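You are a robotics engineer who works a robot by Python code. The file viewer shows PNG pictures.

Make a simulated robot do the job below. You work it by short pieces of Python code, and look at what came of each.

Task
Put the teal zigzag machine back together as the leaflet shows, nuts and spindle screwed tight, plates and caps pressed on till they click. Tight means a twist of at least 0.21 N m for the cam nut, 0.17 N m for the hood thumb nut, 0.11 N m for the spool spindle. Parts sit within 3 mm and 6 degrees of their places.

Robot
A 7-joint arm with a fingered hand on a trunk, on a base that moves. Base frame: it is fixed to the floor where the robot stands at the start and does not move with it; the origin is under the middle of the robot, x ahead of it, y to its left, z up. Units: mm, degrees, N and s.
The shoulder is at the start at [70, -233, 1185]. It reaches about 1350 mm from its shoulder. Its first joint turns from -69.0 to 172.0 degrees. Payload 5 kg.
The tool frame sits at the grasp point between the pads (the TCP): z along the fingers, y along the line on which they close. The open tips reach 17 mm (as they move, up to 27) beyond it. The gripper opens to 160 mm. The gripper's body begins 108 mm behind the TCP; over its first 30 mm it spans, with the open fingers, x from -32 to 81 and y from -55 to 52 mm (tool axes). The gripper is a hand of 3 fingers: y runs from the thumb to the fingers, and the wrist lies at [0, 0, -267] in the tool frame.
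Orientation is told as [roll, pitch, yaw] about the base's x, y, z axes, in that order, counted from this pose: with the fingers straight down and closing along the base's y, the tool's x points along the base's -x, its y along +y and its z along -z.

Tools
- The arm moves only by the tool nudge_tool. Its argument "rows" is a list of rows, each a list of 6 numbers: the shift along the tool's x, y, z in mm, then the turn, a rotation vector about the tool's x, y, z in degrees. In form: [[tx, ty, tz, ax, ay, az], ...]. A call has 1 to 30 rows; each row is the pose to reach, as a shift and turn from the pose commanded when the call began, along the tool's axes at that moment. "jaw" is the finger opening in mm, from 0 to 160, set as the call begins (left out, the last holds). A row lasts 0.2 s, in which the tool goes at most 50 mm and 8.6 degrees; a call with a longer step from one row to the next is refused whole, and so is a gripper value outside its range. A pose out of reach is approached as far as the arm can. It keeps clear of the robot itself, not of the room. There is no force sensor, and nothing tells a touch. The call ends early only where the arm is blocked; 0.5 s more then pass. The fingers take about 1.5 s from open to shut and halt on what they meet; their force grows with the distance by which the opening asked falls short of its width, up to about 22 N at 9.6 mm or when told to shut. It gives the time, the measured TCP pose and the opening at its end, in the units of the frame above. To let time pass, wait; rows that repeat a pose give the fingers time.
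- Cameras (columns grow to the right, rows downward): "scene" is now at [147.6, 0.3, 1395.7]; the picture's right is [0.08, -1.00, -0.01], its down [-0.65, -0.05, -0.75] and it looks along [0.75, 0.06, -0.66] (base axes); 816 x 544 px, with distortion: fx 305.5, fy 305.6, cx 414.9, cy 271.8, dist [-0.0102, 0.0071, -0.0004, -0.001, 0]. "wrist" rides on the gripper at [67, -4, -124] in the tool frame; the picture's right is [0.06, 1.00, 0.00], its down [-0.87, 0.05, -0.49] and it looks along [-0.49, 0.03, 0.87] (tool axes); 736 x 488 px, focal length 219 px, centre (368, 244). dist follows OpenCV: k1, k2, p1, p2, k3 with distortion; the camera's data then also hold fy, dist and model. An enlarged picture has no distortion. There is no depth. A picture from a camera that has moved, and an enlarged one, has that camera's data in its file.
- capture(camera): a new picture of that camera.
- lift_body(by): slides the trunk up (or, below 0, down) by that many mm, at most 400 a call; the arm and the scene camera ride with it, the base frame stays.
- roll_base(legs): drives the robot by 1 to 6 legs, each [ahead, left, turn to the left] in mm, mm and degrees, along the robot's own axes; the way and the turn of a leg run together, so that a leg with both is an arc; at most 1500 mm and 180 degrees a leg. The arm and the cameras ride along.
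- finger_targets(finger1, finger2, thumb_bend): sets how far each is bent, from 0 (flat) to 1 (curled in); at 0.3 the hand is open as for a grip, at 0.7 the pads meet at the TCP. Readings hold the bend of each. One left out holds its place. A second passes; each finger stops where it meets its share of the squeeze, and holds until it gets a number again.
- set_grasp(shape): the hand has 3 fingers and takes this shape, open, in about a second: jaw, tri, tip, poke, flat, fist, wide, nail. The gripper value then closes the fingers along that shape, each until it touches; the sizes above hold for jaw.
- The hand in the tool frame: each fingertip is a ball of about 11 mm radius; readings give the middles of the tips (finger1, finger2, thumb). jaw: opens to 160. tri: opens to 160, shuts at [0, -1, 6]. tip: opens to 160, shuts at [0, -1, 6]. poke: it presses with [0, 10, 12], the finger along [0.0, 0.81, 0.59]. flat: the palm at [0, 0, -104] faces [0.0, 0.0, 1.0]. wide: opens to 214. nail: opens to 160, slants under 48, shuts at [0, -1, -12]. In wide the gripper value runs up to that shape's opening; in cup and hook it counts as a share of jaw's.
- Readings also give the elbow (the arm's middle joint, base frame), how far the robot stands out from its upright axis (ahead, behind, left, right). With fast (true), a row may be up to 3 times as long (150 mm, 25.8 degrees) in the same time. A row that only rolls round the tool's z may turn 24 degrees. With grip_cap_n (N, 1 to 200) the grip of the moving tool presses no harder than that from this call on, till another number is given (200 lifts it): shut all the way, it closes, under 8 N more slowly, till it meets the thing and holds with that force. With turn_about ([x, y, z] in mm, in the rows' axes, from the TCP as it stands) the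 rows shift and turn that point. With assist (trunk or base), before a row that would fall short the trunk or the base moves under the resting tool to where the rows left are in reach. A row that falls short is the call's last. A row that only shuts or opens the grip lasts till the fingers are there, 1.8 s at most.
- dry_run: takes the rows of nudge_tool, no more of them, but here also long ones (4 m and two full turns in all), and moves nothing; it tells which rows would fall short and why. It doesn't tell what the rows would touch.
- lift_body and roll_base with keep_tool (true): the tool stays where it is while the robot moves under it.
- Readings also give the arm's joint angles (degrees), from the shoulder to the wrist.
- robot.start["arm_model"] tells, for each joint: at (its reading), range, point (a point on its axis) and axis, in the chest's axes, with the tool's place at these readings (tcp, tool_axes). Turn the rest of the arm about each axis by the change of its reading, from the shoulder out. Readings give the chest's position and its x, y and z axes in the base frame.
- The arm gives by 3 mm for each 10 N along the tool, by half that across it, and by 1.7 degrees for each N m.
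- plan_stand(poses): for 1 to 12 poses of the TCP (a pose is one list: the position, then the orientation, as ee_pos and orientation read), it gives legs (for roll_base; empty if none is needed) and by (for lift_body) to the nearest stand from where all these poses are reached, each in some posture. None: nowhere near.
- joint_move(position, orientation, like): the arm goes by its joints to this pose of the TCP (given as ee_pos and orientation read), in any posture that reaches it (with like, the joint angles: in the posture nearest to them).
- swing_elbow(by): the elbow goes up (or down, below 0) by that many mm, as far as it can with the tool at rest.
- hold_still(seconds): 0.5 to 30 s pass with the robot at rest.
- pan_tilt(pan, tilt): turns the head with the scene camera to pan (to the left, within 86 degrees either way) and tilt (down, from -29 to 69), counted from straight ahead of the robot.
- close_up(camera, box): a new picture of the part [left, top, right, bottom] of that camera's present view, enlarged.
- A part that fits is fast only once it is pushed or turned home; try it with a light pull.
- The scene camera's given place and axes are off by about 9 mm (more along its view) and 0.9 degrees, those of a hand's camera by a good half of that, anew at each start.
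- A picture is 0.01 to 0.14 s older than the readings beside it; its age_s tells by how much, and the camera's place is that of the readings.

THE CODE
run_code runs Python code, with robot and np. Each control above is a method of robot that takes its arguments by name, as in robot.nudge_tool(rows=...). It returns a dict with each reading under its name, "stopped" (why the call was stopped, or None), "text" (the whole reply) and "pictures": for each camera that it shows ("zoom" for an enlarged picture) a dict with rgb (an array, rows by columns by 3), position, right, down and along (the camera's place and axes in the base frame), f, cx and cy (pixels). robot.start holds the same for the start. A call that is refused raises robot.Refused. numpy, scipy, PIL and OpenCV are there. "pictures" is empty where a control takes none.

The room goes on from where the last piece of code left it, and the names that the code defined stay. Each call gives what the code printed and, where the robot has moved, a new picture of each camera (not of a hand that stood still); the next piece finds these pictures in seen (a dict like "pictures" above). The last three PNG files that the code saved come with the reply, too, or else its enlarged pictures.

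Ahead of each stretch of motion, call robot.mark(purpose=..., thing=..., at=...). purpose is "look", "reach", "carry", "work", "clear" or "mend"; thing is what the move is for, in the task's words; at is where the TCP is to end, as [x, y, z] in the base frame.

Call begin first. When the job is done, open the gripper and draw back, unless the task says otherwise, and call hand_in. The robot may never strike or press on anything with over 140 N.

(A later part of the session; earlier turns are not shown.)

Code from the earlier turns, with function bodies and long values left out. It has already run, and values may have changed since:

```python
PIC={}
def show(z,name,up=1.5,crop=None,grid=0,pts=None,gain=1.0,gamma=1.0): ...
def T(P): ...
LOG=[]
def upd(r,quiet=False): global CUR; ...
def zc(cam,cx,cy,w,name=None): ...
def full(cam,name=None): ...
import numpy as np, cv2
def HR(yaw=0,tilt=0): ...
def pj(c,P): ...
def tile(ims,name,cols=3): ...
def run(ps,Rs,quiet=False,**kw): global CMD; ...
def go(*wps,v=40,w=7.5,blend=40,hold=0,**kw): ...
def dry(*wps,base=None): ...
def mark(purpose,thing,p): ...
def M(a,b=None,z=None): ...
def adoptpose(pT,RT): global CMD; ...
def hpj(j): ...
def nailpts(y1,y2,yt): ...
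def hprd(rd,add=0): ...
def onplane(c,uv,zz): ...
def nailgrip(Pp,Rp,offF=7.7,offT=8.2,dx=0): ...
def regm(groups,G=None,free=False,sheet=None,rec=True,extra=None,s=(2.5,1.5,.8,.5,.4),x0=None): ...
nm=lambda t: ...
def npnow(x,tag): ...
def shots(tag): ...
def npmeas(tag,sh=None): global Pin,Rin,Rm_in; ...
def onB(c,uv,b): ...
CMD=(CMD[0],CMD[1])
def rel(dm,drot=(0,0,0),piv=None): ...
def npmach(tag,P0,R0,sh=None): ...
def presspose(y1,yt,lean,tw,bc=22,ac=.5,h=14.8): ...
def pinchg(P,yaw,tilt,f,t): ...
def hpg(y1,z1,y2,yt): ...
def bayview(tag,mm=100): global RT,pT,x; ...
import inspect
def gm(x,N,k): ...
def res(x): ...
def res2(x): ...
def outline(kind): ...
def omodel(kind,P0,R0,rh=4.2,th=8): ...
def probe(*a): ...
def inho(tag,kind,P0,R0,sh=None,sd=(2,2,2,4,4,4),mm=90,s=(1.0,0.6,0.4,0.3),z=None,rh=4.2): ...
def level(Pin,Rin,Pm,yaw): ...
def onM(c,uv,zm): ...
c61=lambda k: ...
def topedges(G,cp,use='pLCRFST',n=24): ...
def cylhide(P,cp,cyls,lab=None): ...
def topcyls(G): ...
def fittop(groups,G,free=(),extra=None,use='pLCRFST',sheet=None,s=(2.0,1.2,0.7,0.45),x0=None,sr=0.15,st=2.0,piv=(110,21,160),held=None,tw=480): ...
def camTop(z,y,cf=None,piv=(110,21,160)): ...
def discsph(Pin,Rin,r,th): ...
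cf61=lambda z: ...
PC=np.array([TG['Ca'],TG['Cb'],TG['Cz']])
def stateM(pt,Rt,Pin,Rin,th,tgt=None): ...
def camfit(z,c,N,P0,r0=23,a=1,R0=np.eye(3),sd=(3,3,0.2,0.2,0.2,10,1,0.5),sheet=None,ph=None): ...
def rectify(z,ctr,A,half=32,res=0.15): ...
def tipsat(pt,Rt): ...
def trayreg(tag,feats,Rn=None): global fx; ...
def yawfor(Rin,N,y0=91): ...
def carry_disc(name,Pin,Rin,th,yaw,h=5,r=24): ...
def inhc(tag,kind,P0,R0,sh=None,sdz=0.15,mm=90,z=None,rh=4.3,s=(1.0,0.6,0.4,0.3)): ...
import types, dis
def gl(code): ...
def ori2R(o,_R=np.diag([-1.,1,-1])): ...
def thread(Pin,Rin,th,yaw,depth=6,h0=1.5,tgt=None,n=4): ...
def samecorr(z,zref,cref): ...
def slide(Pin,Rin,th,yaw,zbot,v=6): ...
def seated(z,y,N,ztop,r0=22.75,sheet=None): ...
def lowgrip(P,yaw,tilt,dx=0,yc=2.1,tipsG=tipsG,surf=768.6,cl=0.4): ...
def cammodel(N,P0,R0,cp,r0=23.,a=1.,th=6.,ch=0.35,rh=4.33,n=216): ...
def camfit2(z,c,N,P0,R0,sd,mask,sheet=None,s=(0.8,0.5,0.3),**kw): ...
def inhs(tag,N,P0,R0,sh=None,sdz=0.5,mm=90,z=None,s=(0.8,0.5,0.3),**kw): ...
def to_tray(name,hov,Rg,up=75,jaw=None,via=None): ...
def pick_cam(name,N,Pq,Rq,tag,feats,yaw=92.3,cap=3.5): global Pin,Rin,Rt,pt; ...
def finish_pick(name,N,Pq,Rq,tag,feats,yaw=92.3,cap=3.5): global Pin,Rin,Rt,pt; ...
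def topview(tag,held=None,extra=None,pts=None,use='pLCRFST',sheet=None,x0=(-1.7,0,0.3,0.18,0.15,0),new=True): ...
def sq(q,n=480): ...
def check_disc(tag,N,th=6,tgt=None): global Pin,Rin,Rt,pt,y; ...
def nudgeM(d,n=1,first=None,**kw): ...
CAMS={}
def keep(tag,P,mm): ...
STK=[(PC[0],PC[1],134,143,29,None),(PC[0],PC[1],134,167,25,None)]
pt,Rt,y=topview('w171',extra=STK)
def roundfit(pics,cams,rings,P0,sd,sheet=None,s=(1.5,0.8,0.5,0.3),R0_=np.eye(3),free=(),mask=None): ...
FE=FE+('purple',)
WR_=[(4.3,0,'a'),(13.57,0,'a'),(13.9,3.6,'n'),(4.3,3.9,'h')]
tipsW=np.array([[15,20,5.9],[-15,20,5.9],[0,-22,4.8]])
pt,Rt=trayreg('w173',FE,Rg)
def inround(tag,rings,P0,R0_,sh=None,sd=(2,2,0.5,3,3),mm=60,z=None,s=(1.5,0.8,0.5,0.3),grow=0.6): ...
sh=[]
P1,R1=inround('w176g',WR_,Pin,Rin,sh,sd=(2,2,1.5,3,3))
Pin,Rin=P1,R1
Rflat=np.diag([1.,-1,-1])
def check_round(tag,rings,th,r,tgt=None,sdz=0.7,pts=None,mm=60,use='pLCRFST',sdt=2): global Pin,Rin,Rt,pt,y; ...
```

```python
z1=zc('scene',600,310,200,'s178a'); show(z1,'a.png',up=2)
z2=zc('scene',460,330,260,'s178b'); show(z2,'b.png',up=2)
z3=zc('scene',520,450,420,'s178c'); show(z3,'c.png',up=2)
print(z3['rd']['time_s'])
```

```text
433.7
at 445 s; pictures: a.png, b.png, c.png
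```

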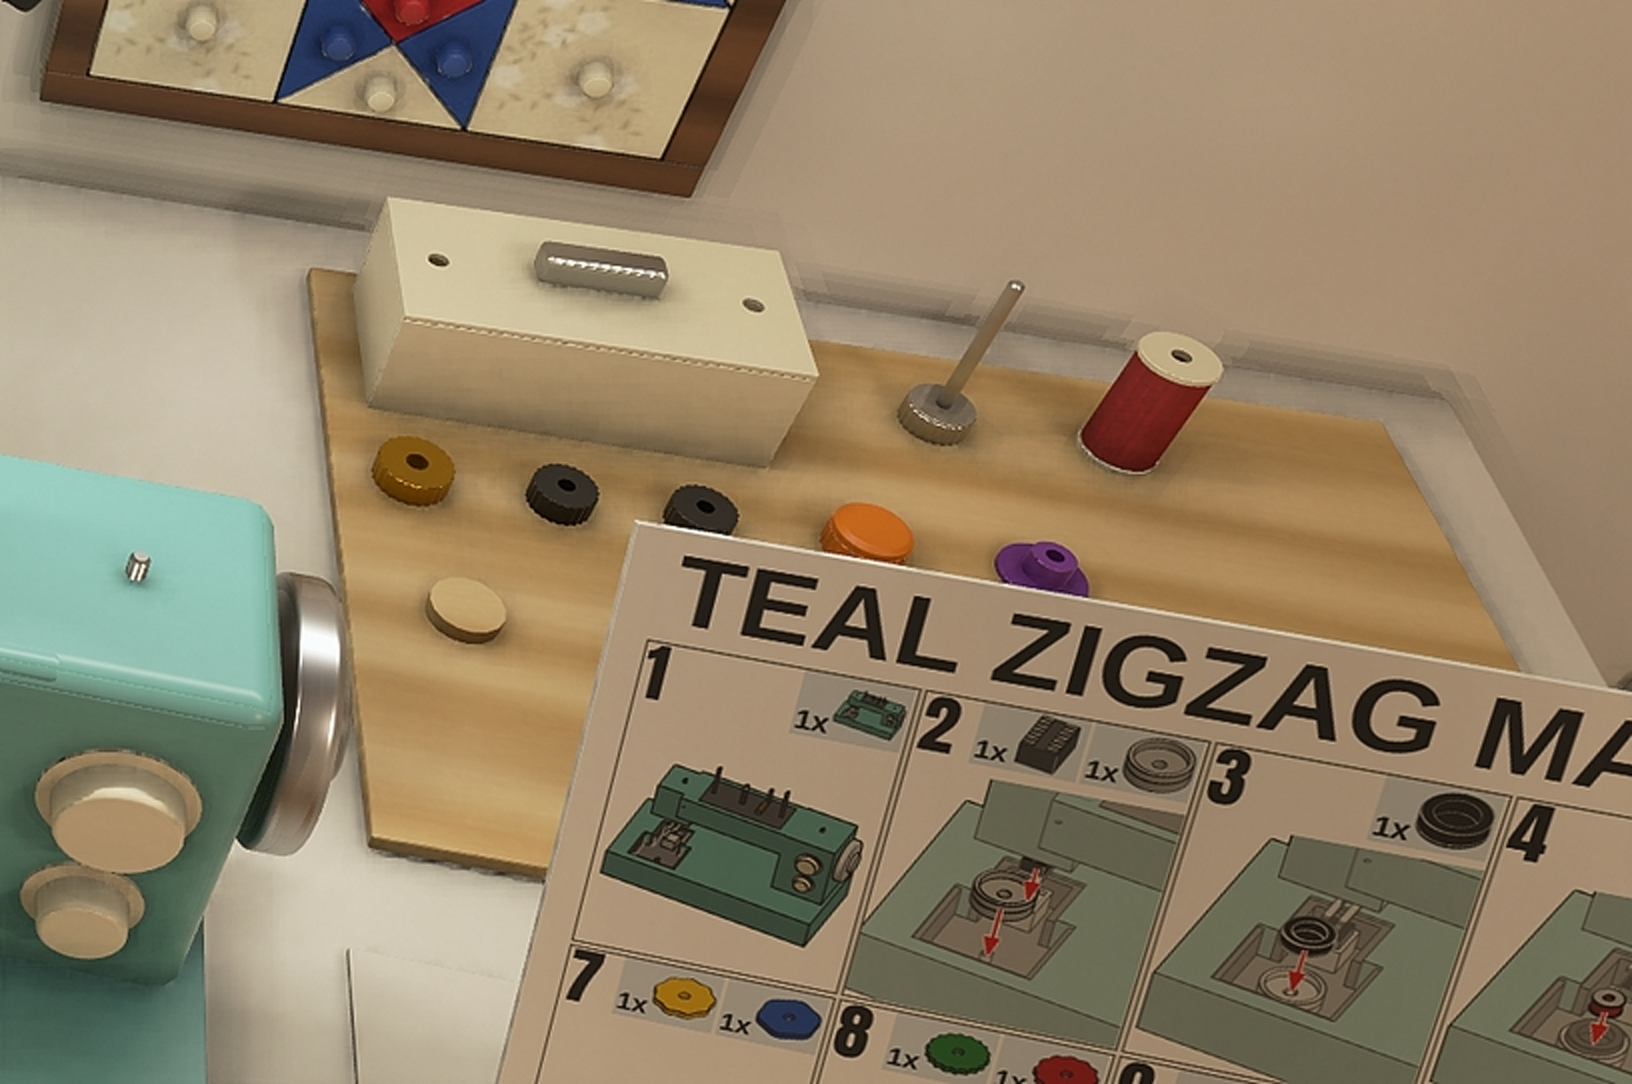

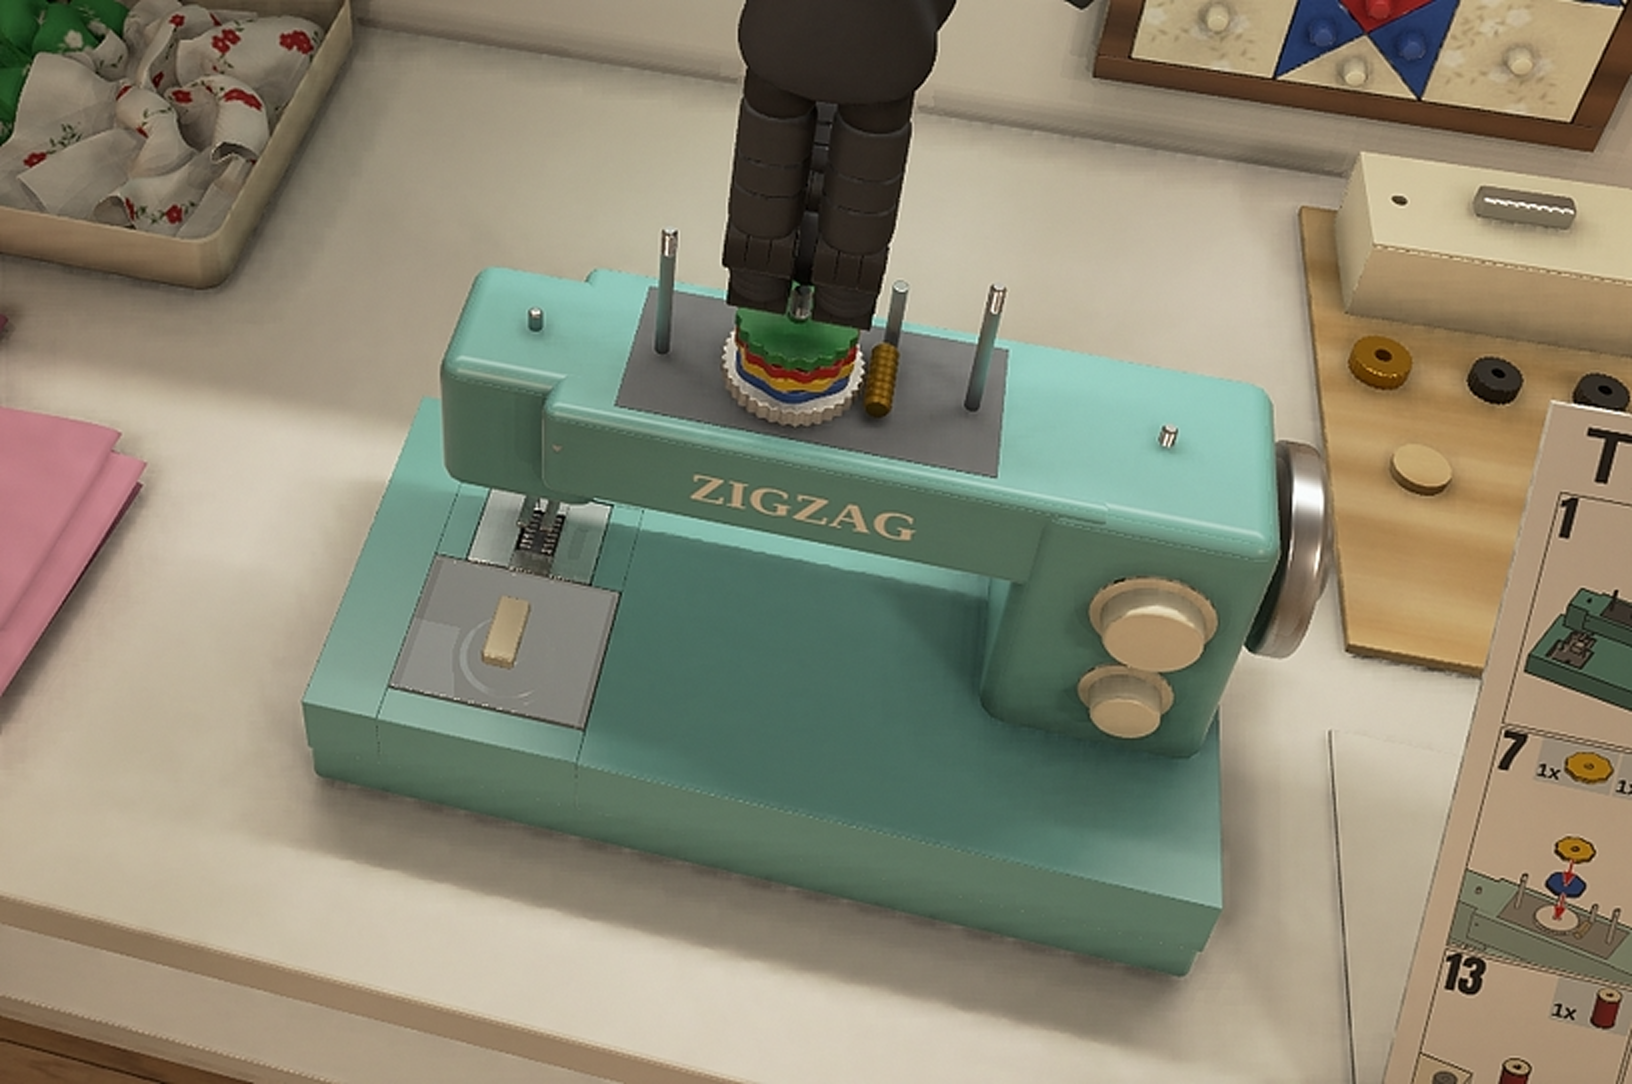

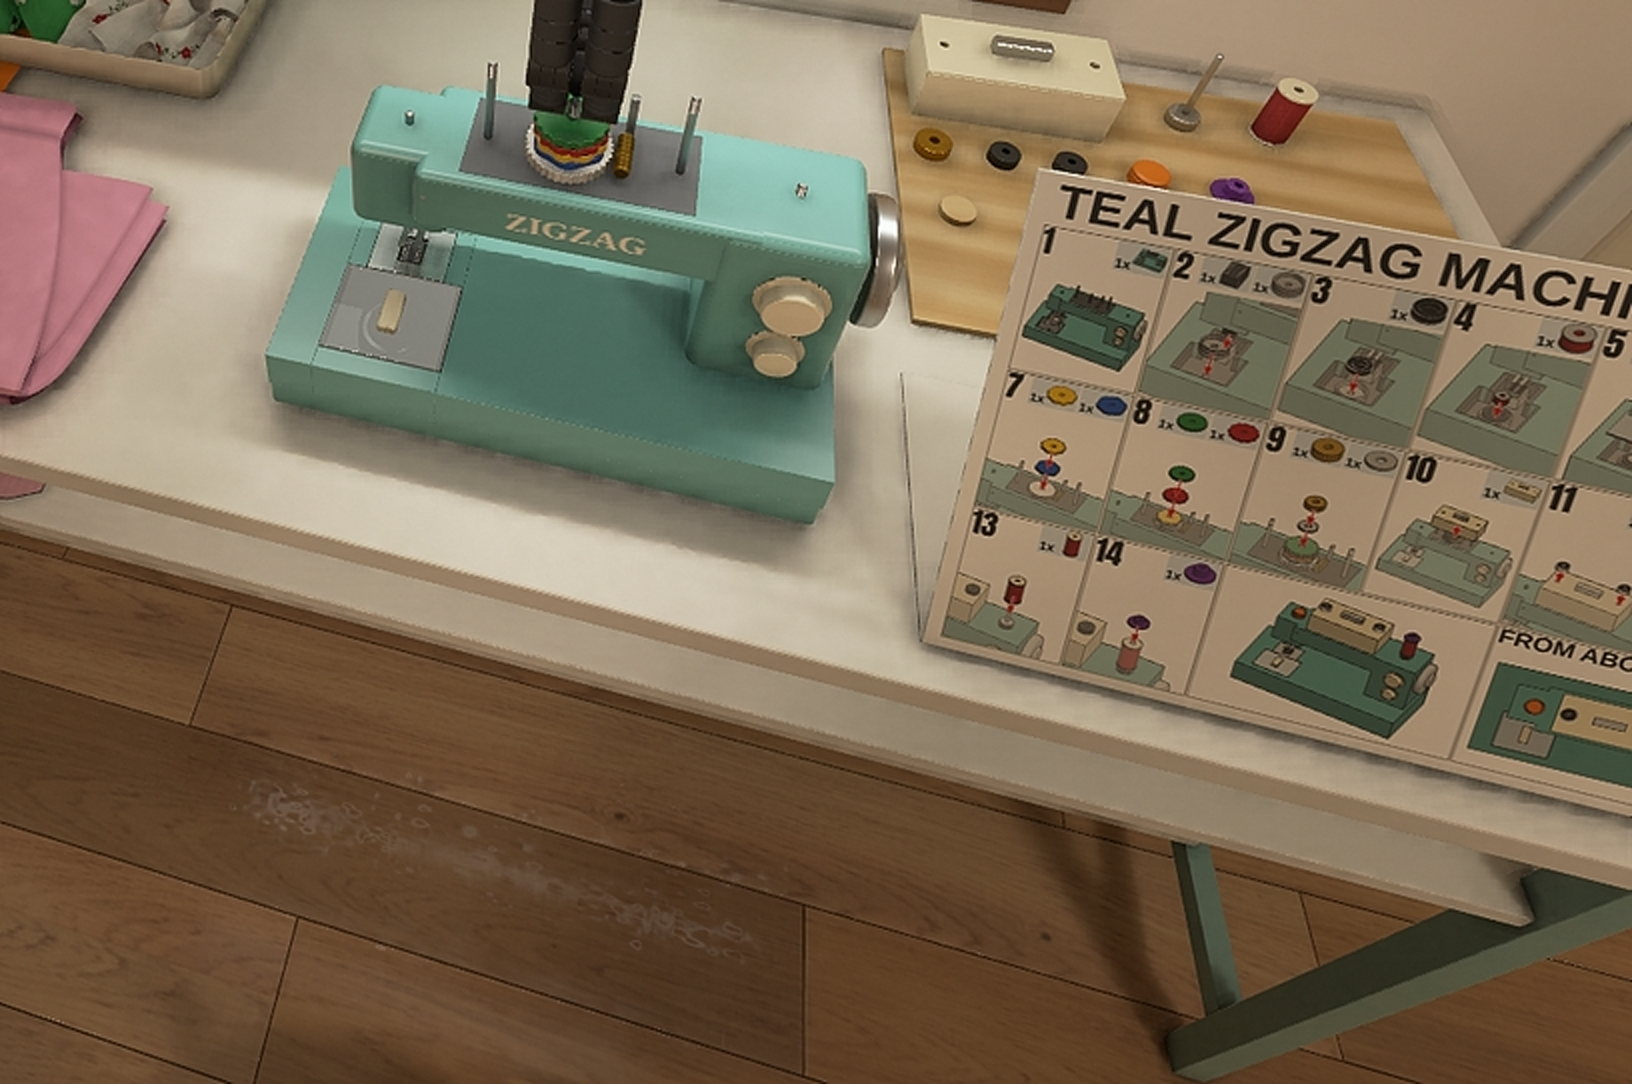

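```python
adoptpose(pt,Rt)
p0=CMD[0]; Rg=HR(91,0); hov=np.array([600,650,985.])
wps=[(np.array([p0[0],p0[1],1062]),Rt),(np.array([330,610,1062.]),Rg),(hov,Rg)]
d=dry(*wps); assert 'every row is in reach' in d['text']
mark('mend','washer',hov)
r=go(*wps,blend=30,jaw=70)
zw=full('wrist','w179'); show(zw,'a.png',up=2.4)
```

```text
every row is in reach
fingertips at the last pose, as now bent (base frame): [[868.0, -187.0, 979.0], [852.0, -161.0, 979.0], [873.0, -166.0, 981.0]]
t 450.9 stop None T [598.45 650.82 984.4 ] ori [0.0, -0.3, 122.7] w 69.8 tips [[15.6, 46.3, 5.4], [-16.5, 44.5, 7.5], [-0.1, -47.0, 4.3]] q [126.2, 59.8, -137.0, 93.9, -74.1, 16.0, -52.1] elb [ 776.47  268.21 1451.3 ]
  err [-1.55  0.82 -0.6 ] [-0.01  0.3   0.1 ]
at 451 s; pictures: scene, wrist, a.png
```

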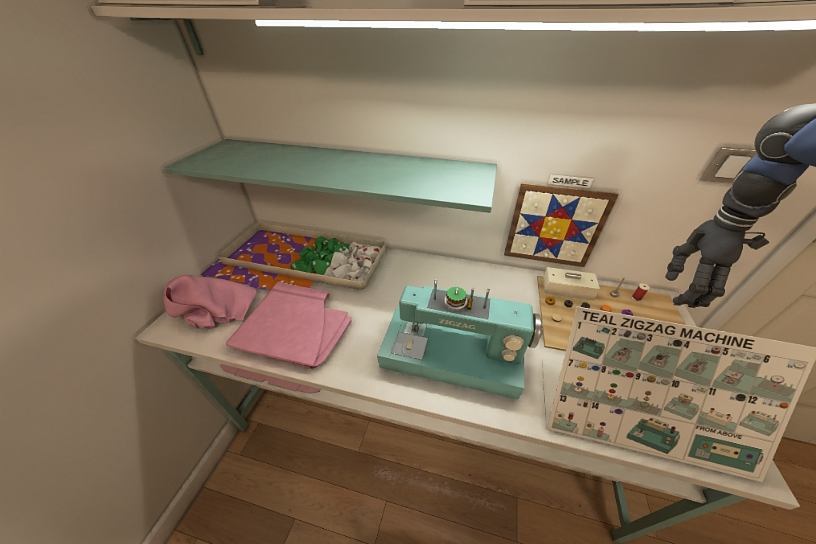

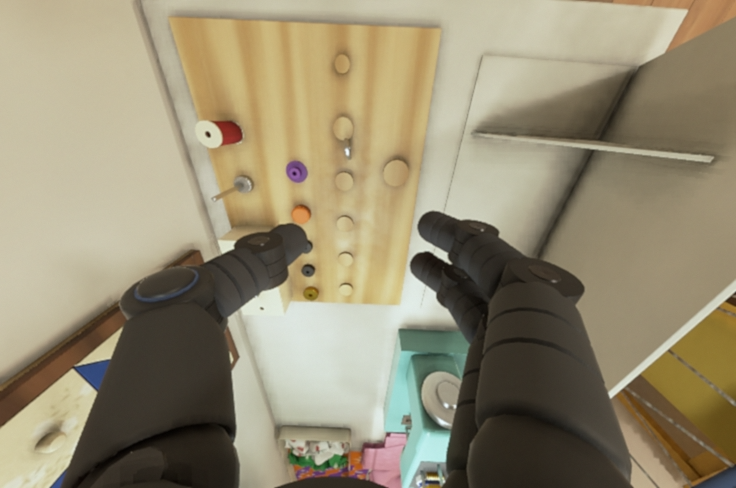

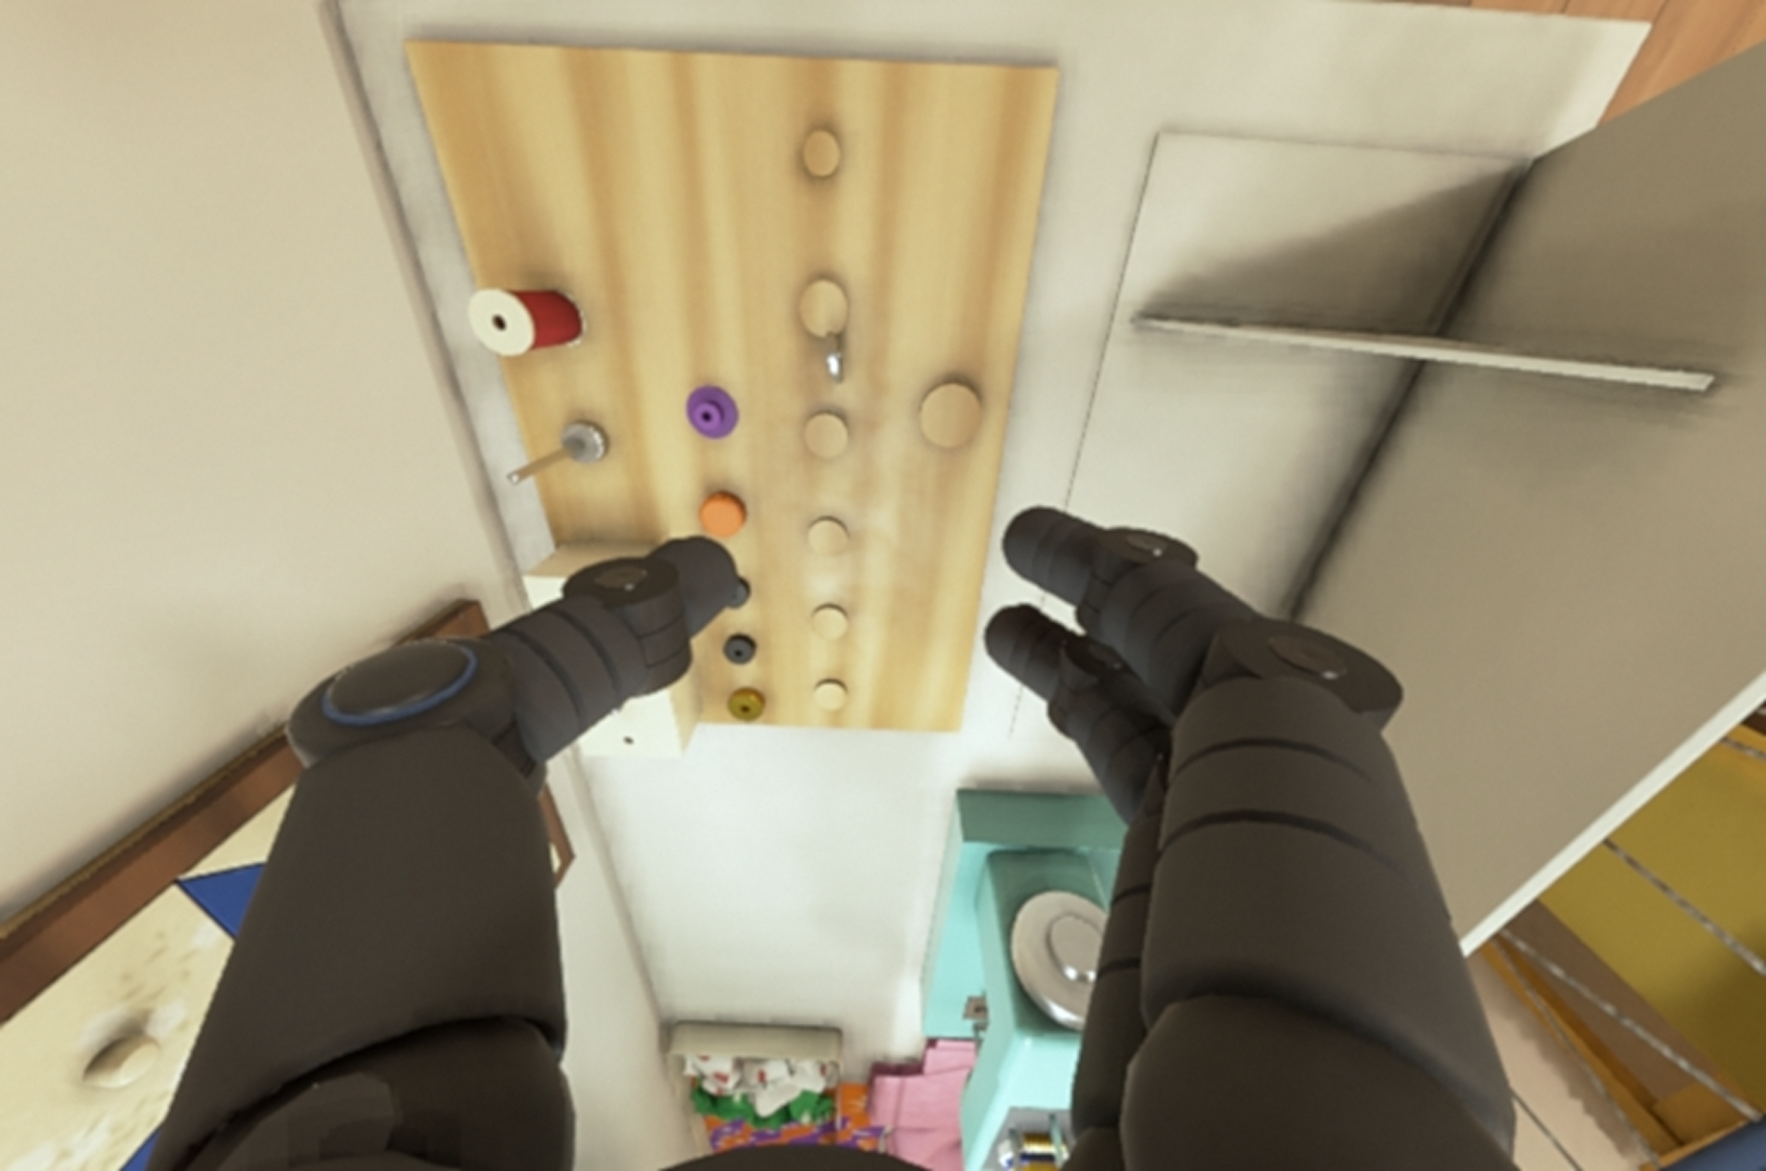

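```python
pt,Rt=trayreg('w179',[f for f in FE if f!='washer'],Rg)
z=keep('w179w',[632,681,780],60); show(z,'a.png',up=2,grid=50)
```

```text
regT [ 1.97  0.5   0.3   0.04 -0.19  0.05] [('nut1', 0.5), ('nutC', 0.7), ('spool', 1.2), ('purple', 1.1)]
tool [600.19 650.56 984.99] [-0.04 -0.01  0.04]
at 451 s; pictures: a.png
```

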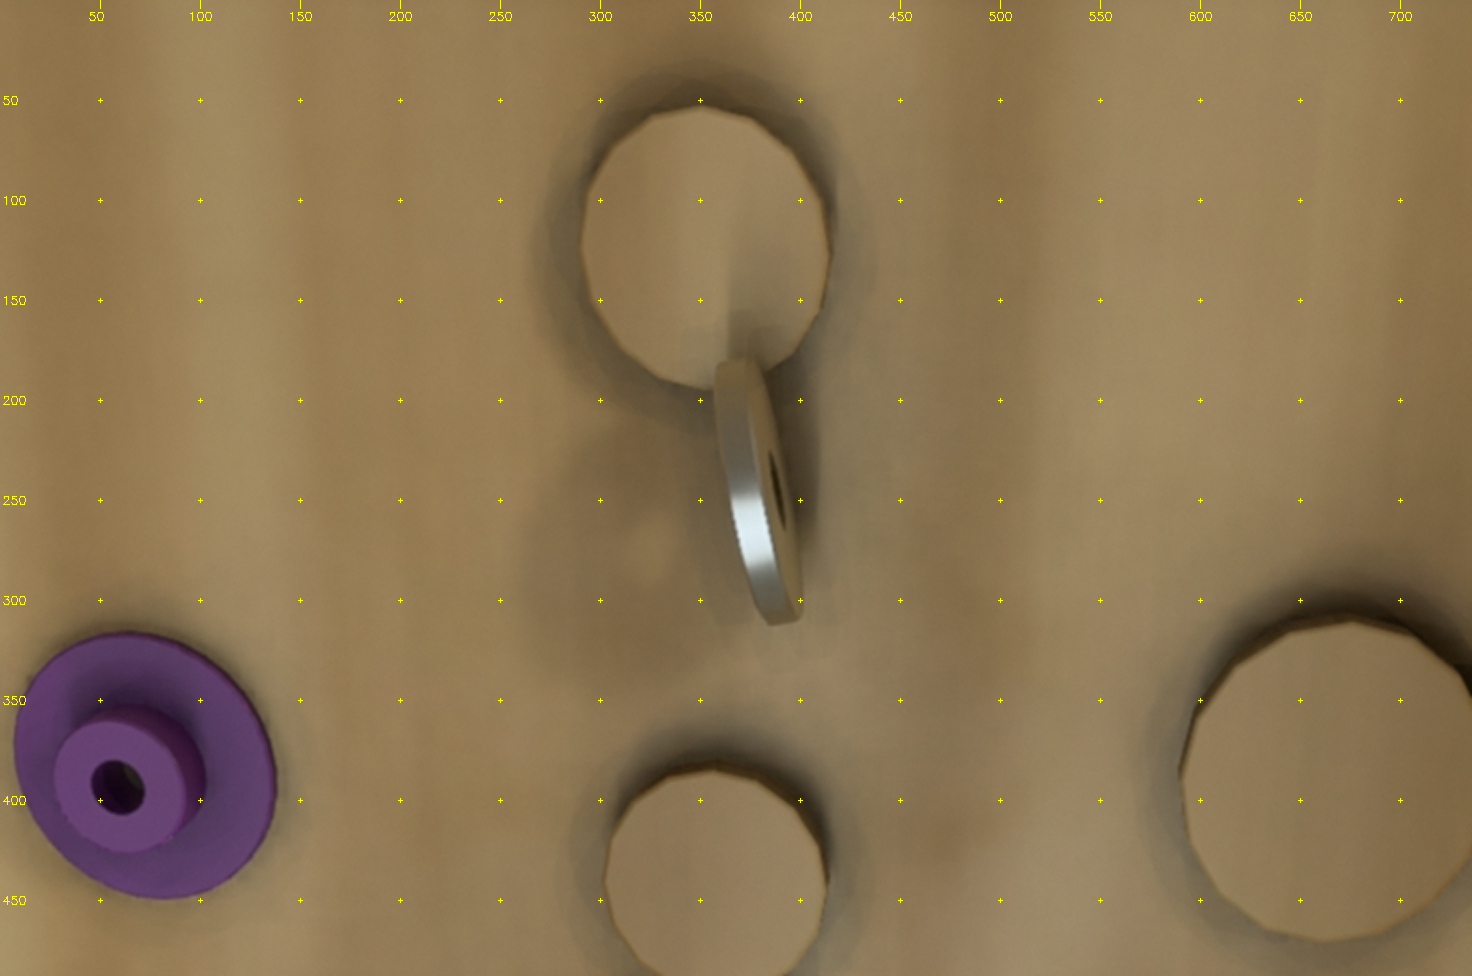

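```python
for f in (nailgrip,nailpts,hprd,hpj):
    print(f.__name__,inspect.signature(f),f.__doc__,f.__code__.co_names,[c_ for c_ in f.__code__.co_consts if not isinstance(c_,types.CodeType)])
print(type(LOG),len(LOG))
for l in LOG:
    if isinstance(l,dict) and l.get('shape')=='nail': print(l['time_s'],T(np.array(l['ee_pos'])),l['orientation'],l['gripper_width'],l['fingertips'])
ks=[k for k in PIC if PIC[k].get('rd',{}).get('shape')=='nail']; print(ks)
```

```text
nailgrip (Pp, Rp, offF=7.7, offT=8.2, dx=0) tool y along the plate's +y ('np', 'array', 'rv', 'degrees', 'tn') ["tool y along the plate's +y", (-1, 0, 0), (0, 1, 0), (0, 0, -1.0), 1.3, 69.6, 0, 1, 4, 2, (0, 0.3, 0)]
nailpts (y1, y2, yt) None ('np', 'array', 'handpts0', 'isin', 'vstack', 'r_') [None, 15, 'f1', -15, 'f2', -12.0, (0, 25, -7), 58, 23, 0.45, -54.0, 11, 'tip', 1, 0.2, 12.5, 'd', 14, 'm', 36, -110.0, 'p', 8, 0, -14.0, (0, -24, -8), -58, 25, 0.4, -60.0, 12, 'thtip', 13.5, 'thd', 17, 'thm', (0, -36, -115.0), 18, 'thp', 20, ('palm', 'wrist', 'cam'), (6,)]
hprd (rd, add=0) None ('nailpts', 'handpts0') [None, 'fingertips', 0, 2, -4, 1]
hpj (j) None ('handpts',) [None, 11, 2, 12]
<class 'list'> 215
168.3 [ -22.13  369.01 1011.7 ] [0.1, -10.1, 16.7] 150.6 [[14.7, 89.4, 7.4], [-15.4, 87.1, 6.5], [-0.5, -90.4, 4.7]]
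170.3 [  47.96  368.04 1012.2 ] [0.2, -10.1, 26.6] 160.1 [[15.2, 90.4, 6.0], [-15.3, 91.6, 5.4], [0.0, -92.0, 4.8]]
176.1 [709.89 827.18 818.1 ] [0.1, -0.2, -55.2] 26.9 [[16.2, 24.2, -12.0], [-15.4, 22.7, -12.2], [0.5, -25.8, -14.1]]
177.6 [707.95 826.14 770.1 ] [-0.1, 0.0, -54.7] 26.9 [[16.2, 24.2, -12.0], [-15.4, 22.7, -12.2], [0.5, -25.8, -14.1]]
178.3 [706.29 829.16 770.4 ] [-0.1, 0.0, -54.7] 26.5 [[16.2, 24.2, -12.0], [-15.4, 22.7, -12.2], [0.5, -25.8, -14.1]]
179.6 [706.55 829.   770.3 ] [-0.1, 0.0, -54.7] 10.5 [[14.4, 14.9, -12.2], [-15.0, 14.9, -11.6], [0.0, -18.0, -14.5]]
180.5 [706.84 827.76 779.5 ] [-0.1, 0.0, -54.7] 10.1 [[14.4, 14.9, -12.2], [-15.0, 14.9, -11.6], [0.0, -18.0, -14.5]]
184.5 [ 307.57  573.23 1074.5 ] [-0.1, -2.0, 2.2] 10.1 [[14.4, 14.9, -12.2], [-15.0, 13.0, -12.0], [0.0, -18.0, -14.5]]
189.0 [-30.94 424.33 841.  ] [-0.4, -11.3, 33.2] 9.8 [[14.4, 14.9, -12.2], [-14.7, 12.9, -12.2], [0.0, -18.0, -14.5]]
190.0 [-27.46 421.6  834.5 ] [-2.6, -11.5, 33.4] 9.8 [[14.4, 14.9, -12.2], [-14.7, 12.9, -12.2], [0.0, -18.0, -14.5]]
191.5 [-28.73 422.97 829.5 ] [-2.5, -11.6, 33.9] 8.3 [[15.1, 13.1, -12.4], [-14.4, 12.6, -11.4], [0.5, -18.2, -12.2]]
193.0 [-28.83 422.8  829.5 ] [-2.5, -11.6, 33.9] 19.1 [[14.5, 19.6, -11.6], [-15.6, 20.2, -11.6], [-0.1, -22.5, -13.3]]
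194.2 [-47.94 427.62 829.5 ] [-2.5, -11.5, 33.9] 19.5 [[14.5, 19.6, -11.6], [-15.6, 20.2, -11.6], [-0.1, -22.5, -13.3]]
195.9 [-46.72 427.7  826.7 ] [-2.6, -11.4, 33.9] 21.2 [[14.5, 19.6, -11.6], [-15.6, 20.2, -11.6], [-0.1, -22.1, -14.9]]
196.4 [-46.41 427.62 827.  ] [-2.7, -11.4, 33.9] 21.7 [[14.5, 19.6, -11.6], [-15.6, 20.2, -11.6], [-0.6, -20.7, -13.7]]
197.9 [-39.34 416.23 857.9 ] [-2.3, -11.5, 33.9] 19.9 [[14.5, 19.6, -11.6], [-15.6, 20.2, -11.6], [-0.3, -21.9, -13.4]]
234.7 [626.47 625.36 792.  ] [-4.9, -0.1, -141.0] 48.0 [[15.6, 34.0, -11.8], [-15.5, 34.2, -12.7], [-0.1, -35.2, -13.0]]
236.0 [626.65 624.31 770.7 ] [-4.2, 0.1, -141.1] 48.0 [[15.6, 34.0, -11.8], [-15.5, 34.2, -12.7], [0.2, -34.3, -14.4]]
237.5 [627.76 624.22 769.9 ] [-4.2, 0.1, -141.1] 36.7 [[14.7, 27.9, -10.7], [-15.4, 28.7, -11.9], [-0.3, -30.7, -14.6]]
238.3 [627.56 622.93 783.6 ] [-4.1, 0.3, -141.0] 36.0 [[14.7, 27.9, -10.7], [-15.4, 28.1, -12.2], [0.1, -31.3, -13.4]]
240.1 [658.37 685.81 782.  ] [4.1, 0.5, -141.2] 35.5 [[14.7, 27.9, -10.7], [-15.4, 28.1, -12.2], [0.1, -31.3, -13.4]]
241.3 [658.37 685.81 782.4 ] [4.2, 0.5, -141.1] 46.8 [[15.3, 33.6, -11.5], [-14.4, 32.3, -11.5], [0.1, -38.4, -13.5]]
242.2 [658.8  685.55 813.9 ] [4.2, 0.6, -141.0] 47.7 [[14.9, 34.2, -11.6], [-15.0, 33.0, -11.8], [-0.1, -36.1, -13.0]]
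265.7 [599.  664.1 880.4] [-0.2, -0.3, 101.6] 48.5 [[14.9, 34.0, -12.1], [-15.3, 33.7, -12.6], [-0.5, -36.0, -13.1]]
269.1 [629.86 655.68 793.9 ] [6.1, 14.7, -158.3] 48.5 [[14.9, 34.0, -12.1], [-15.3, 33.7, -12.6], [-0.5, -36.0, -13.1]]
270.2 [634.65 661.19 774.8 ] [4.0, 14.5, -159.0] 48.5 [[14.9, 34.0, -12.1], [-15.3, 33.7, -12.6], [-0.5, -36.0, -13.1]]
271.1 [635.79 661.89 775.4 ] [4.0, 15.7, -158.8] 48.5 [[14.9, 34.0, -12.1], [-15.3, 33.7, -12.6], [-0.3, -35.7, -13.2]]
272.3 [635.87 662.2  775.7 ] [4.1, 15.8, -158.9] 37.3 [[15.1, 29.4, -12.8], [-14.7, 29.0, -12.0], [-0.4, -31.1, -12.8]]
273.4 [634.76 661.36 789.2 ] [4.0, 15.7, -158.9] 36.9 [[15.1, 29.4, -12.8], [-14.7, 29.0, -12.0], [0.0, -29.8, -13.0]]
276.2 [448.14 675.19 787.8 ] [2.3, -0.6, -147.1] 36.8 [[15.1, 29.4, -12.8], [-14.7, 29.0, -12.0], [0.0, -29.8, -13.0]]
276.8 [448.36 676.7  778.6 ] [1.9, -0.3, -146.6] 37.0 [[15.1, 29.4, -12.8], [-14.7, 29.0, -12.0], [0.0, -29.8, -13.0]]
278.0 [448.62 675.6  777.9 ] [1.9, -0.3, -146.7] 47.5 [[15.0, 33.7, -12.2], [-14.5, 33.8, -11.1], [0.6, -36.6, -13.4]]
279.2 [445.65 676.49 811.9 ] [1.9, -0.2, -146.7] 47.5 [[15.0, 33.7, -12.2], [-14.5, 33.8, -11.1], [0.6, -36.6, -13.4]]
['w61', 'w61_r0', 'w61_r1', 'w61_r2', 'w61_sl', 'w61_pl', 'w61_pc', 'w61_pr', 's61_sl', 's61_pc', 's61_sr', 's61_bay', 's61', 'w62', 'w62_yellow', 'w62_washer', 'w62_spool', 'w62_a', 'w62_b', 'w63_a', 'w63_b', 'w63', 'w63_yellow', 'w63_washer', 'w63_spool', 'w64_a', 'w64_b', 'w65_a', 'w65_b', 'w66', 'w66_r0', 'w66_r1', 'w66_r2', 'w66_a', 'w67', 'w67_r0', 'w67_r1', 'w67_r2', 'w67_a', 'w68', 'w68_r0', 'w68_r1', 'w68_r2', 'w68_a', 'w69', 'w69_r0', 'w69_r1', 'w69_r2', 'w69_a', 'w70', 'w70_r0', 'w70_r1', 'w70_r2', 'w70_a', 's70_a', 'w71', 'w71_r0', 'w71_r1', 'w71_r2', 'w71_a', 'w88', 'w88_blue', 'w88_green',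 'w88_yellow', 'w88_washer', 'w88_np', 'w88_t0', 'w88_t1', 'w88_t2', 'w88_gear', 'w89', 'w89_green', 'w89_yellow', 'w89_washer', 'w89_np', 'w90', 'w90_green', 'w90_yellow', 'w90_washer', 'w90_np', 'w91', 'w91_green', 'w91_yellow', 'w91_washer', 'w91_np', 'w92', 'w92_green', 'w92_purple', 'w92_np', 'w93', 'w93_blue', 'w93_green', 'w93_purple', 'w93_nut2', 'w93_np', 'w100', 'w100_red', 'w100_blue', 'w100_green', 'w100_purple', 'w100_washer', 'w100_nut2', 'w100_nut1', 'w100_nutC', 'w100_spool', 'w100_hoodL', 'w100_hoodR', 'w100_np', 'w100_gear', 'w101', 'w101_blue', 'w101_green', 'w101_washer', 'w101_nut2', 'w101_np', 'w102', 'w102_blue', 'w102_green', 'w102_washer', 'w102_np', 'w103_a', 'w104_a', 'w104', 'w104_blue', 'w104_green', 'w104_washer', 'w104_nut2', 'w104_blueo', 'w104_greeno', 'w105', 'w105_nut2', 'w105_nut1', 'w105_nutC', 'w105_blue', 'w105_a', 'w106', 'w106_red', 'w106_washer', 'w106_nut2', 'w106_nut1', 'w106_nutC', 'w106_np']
at 451 s; pictures: none, as the robot has not moved
```

```python
tile([PIC[k]['rgb'][:488,:736] for k in ('w63_a','w64_a','w65_a','s70_a','w92_np','w103_a')],'a.png',cols=2)
```

```text
at 451 s; pictures: a.png
```

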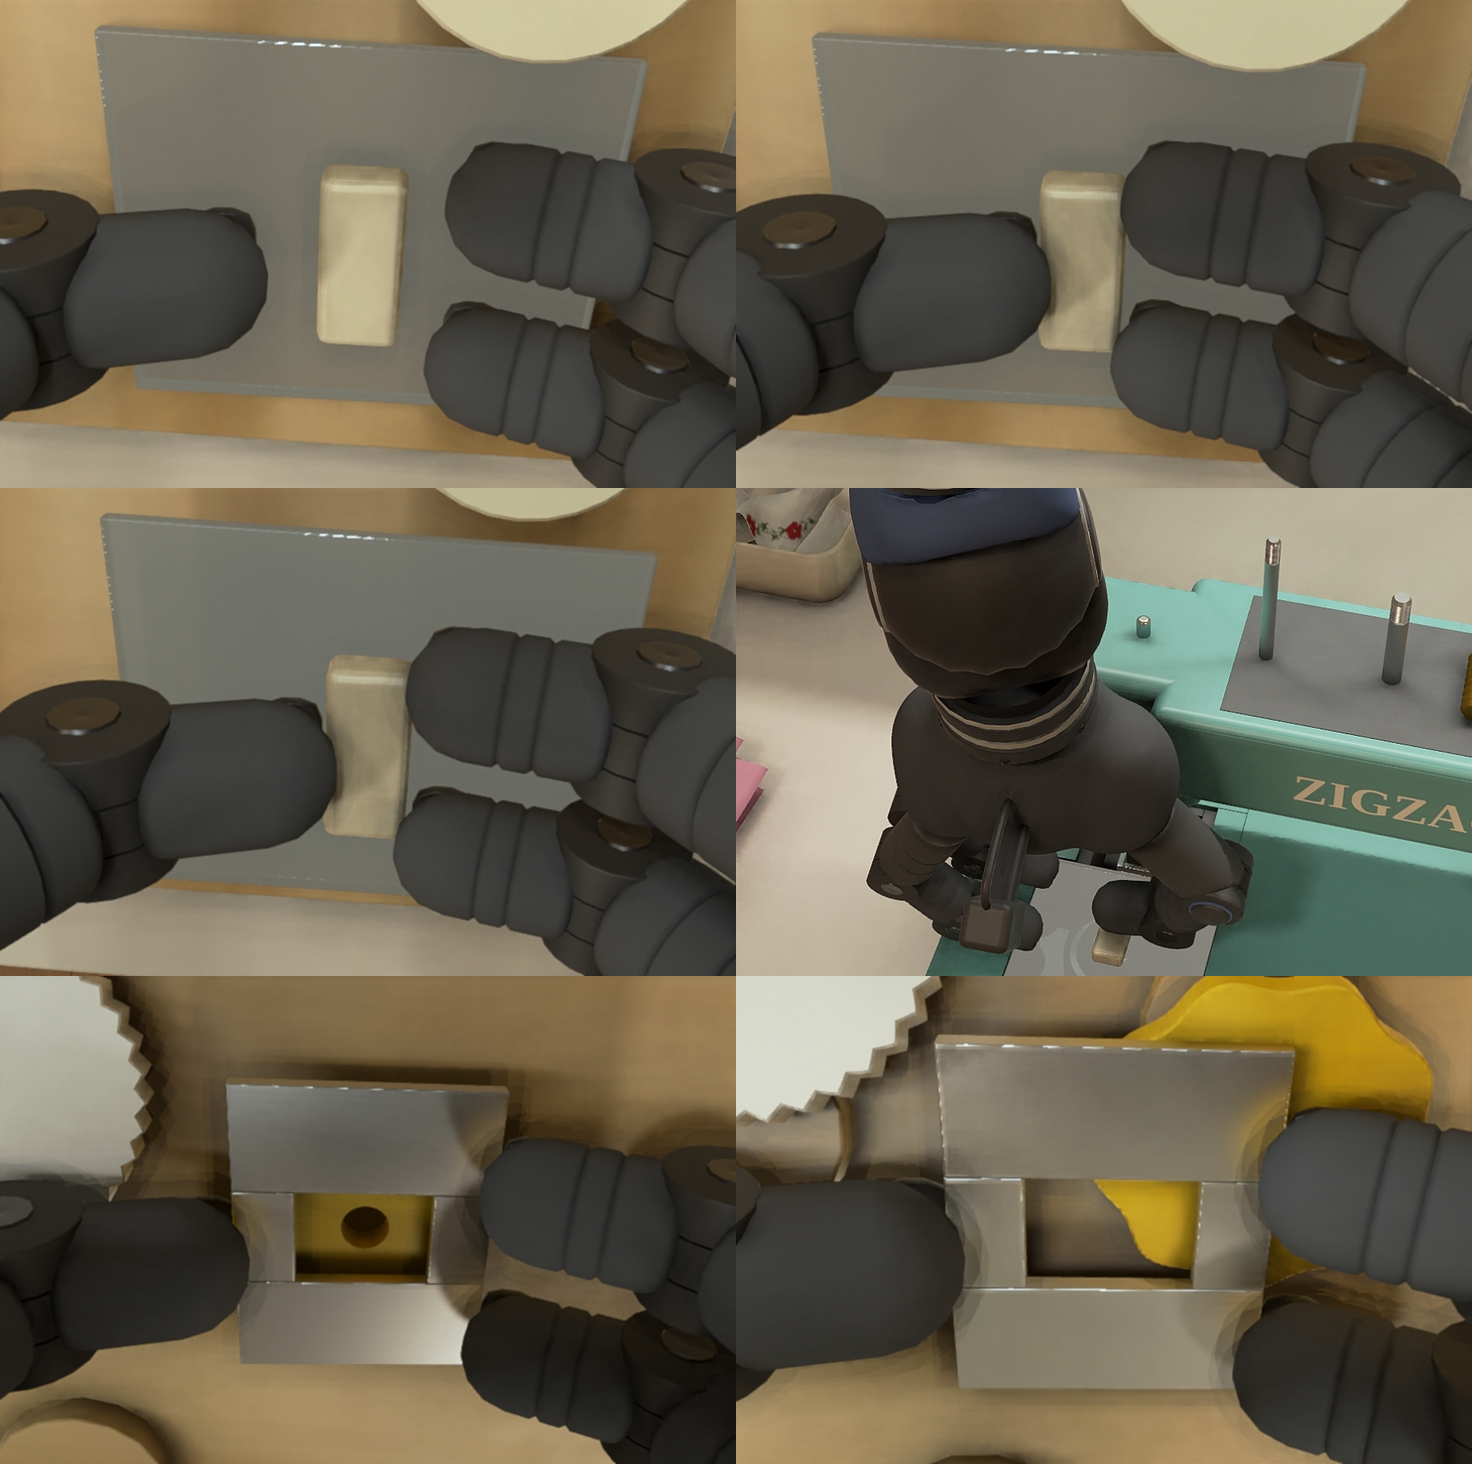

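```python
c=CAMS['w179w']
A_=onplane(c,np.array([367,179.5]),782.6); B_=onplane(c,np.array([392,311.5]),782.6); print(A_,B_,np.linalg.norm(A_-B_))
Wc=(A_+B_)/2; dW=(A_-B_)/np.linalg.norm(A_-B_); nW=np.array([dW[1],-dW[0],0]); print(Wc,np.degrees(np.arctan2(dW[1],dW[0])),nW)
for nm_,uv,uv2 in (('yellow',(353,124),(291,124)),('gear',(357,441),(303,441)),('big',(668,390),(591,390))):
    a_=onplane(c,np.array(uv,float),775); b_=onplane(c,np.array(uv2,float),775); print(nm_,a_,np.linalg.norm(a_-b_))
```

```text
[648.48 681.98 782.6 ] [621.32 675.47 782.6 ] 27.933461080406882
[634.9  678.73 782.6 ] 13.470433211044957 [ 0.23 -0.97  0.  ]
yellow [658.86 686.16 775.  ] 13.834081656324063
gear [589.05 683.71 775.  ] 13.467444418334141
big [607.38 608.41 775.  ] 18.72280625504831
at 451 s; pictures: none, as the robot has not moved
```

```python
adoptpose(pt,Rt)
Rg=HR(112,0); thb=np.array([0,-33.7,-13.5])
ball0=Wc-nW*(2+11.7+5); ball0[2]=768.6+24.5
tg=ball0-Rg@thb; print(tg)
mark('mend','washer',tg)
r=upd(robot.set_grasp(shape='nail'))
wps=[(tg+[-8,0,90],Rg),(tg+[0,0,22],Rg)]
d=dry(*wps); assert 'every row is in reach' in d['text']
r=go(*wps,jaw=44,grip_cap_n=5,v=30)
FE2=[f for f in FE if f!='washer']
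pt,Rt=trayreg('w180',FE2,Rg); print(pt-tg); print(tipsat(pt,Rt))
z=keep('w180w',Wc,70); show(z,'a.png',up=1.5,pts=None)
print(pj(CAMS['w180w'],np.array([A_,B_]))*1.5)
```

```text
[643.17 665.67 779.6 ]
t 451.8 stop None T [598.4  650.73 984.3 ] ori [0.0, -0.3, 122.7] w 159.2 tips [[14.7, 89.1, 7.4], [-14.8, 89.5, 6.7], [-0.2, -90.0, 5.6]] q [126.2, 59.8, -137.0, 93.9, -74.1, 16.0, -52.1] elb [ 776.47  268.21 1451.3 ]
every row is in reach
fingertips at the last pose, as now bent (base frame): [[862.0, -278.0, 794.0], [838.0, -260.0, 794.0], [956.0, -125.0, 796.0]]
t 453.9 stop None T [641.39 665.84 799.1 ] ori [-0.4, -0.1, 143.1] w 49.7 tips [[14.7, 32.0, -12.6], [-14.6, 32.1, -12.4], [0.0, -34.6, -8.5]] q [102.3, 62.4, -125.2, 85.0, -65.8, 7.5, -79.3] elb [ 786.25  291.55 1328.5 ]
  err [-1.77  0.18 -2.5 ] [ 0.33  0.24 -0.5 ]
regT [ 1.41  1.95 -0.53  0.01 -0.03 -0.07] [('hoodR', 0.2)]
tool [642.28 665.92 799.81] [ 0.17  0.3  -0.47]
[-0.89  0.25 20.21]
[[667.76 641.5  812.2 ]
 [640.54 630.66 812.11]
 [629.63 698.08 808.47]]
[[594.36 233.41]
 [545.91 541.31]]
at 454 s; pictures: scene, wrist, a.png
```

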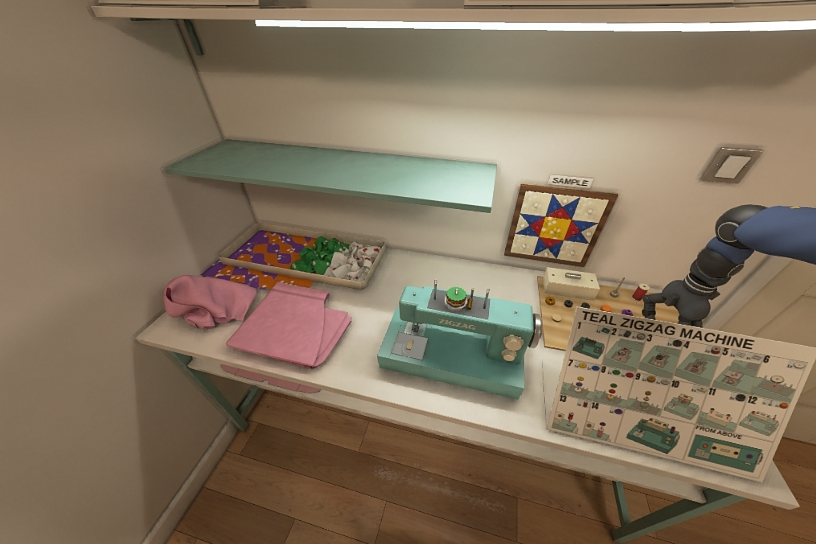

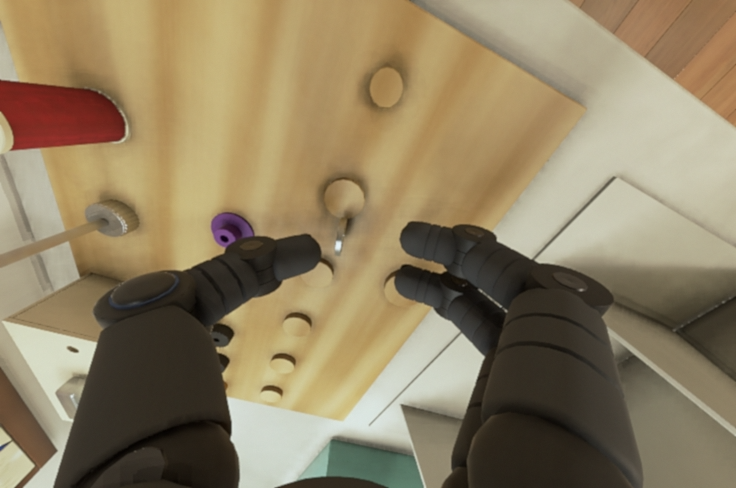

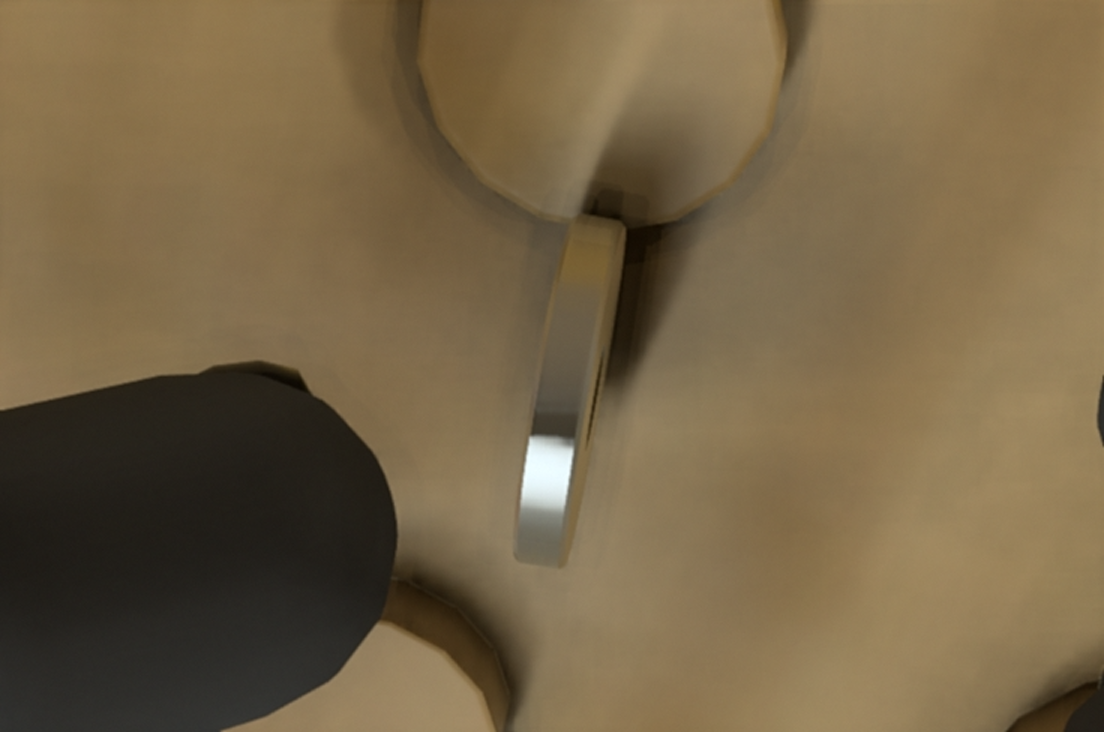

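```python
adoptpose(pt,Rt)
p1=tg.copy(); p2=tg+nW*14
land=Wc+nW*16; hov=np.array([land[0],land[1],792.])-Rt@np.array([0,1.5,0])
ps=[pt+(p1-pt)*k/3 for k in (1,2,3)]+[p1+(p2-p1)*k/5 for k in range(1,6)]+[p2,p2+[0,0,8],hov]
r=run(ps,[Rt]*len(ps))
pt,Rt=trayreg('w181',FE2,Rg); print(pt-hov); print(tipsat(pt,Rt))
z=keep('w181w',[land[0],land[1],772.6],80); show(z,'a.png',up=1.5,grid=50)
```

```text
t 456.6 stop None T [637.05 665.46 795.2 ] ori [-0.4, -0.1, 143.1] w 42.4 tips [[14.9, 32.1, -11.4], [-14.9, 33.2, -10.8], [0.6, -34.4, -13.4]] q [101.3, 62.4, -124.3, 85.1, -65.8, 7.0, -79.0] elb [ 783.68  294.06 1327.4 ]
  err [-1.02  0.9   3.19] [ 0.17 -0.06 -0.03]
regT [ 1.76 -0.2  -1.07 -0.03 -0.02 -0.1 ] [('hoodR', 0.4), ('purple', 0.4)]
tool [636.52 665.92 793.92] [ 0.26  0.31 -0.58]
[-1.56  1.36  1.92]
[[662.17 641.43 805.07]
 [634.83 629.53 804.57]
 [624.59 698.1  807.54]]
at 457 s; pictures: scene, wrist, a.png
```

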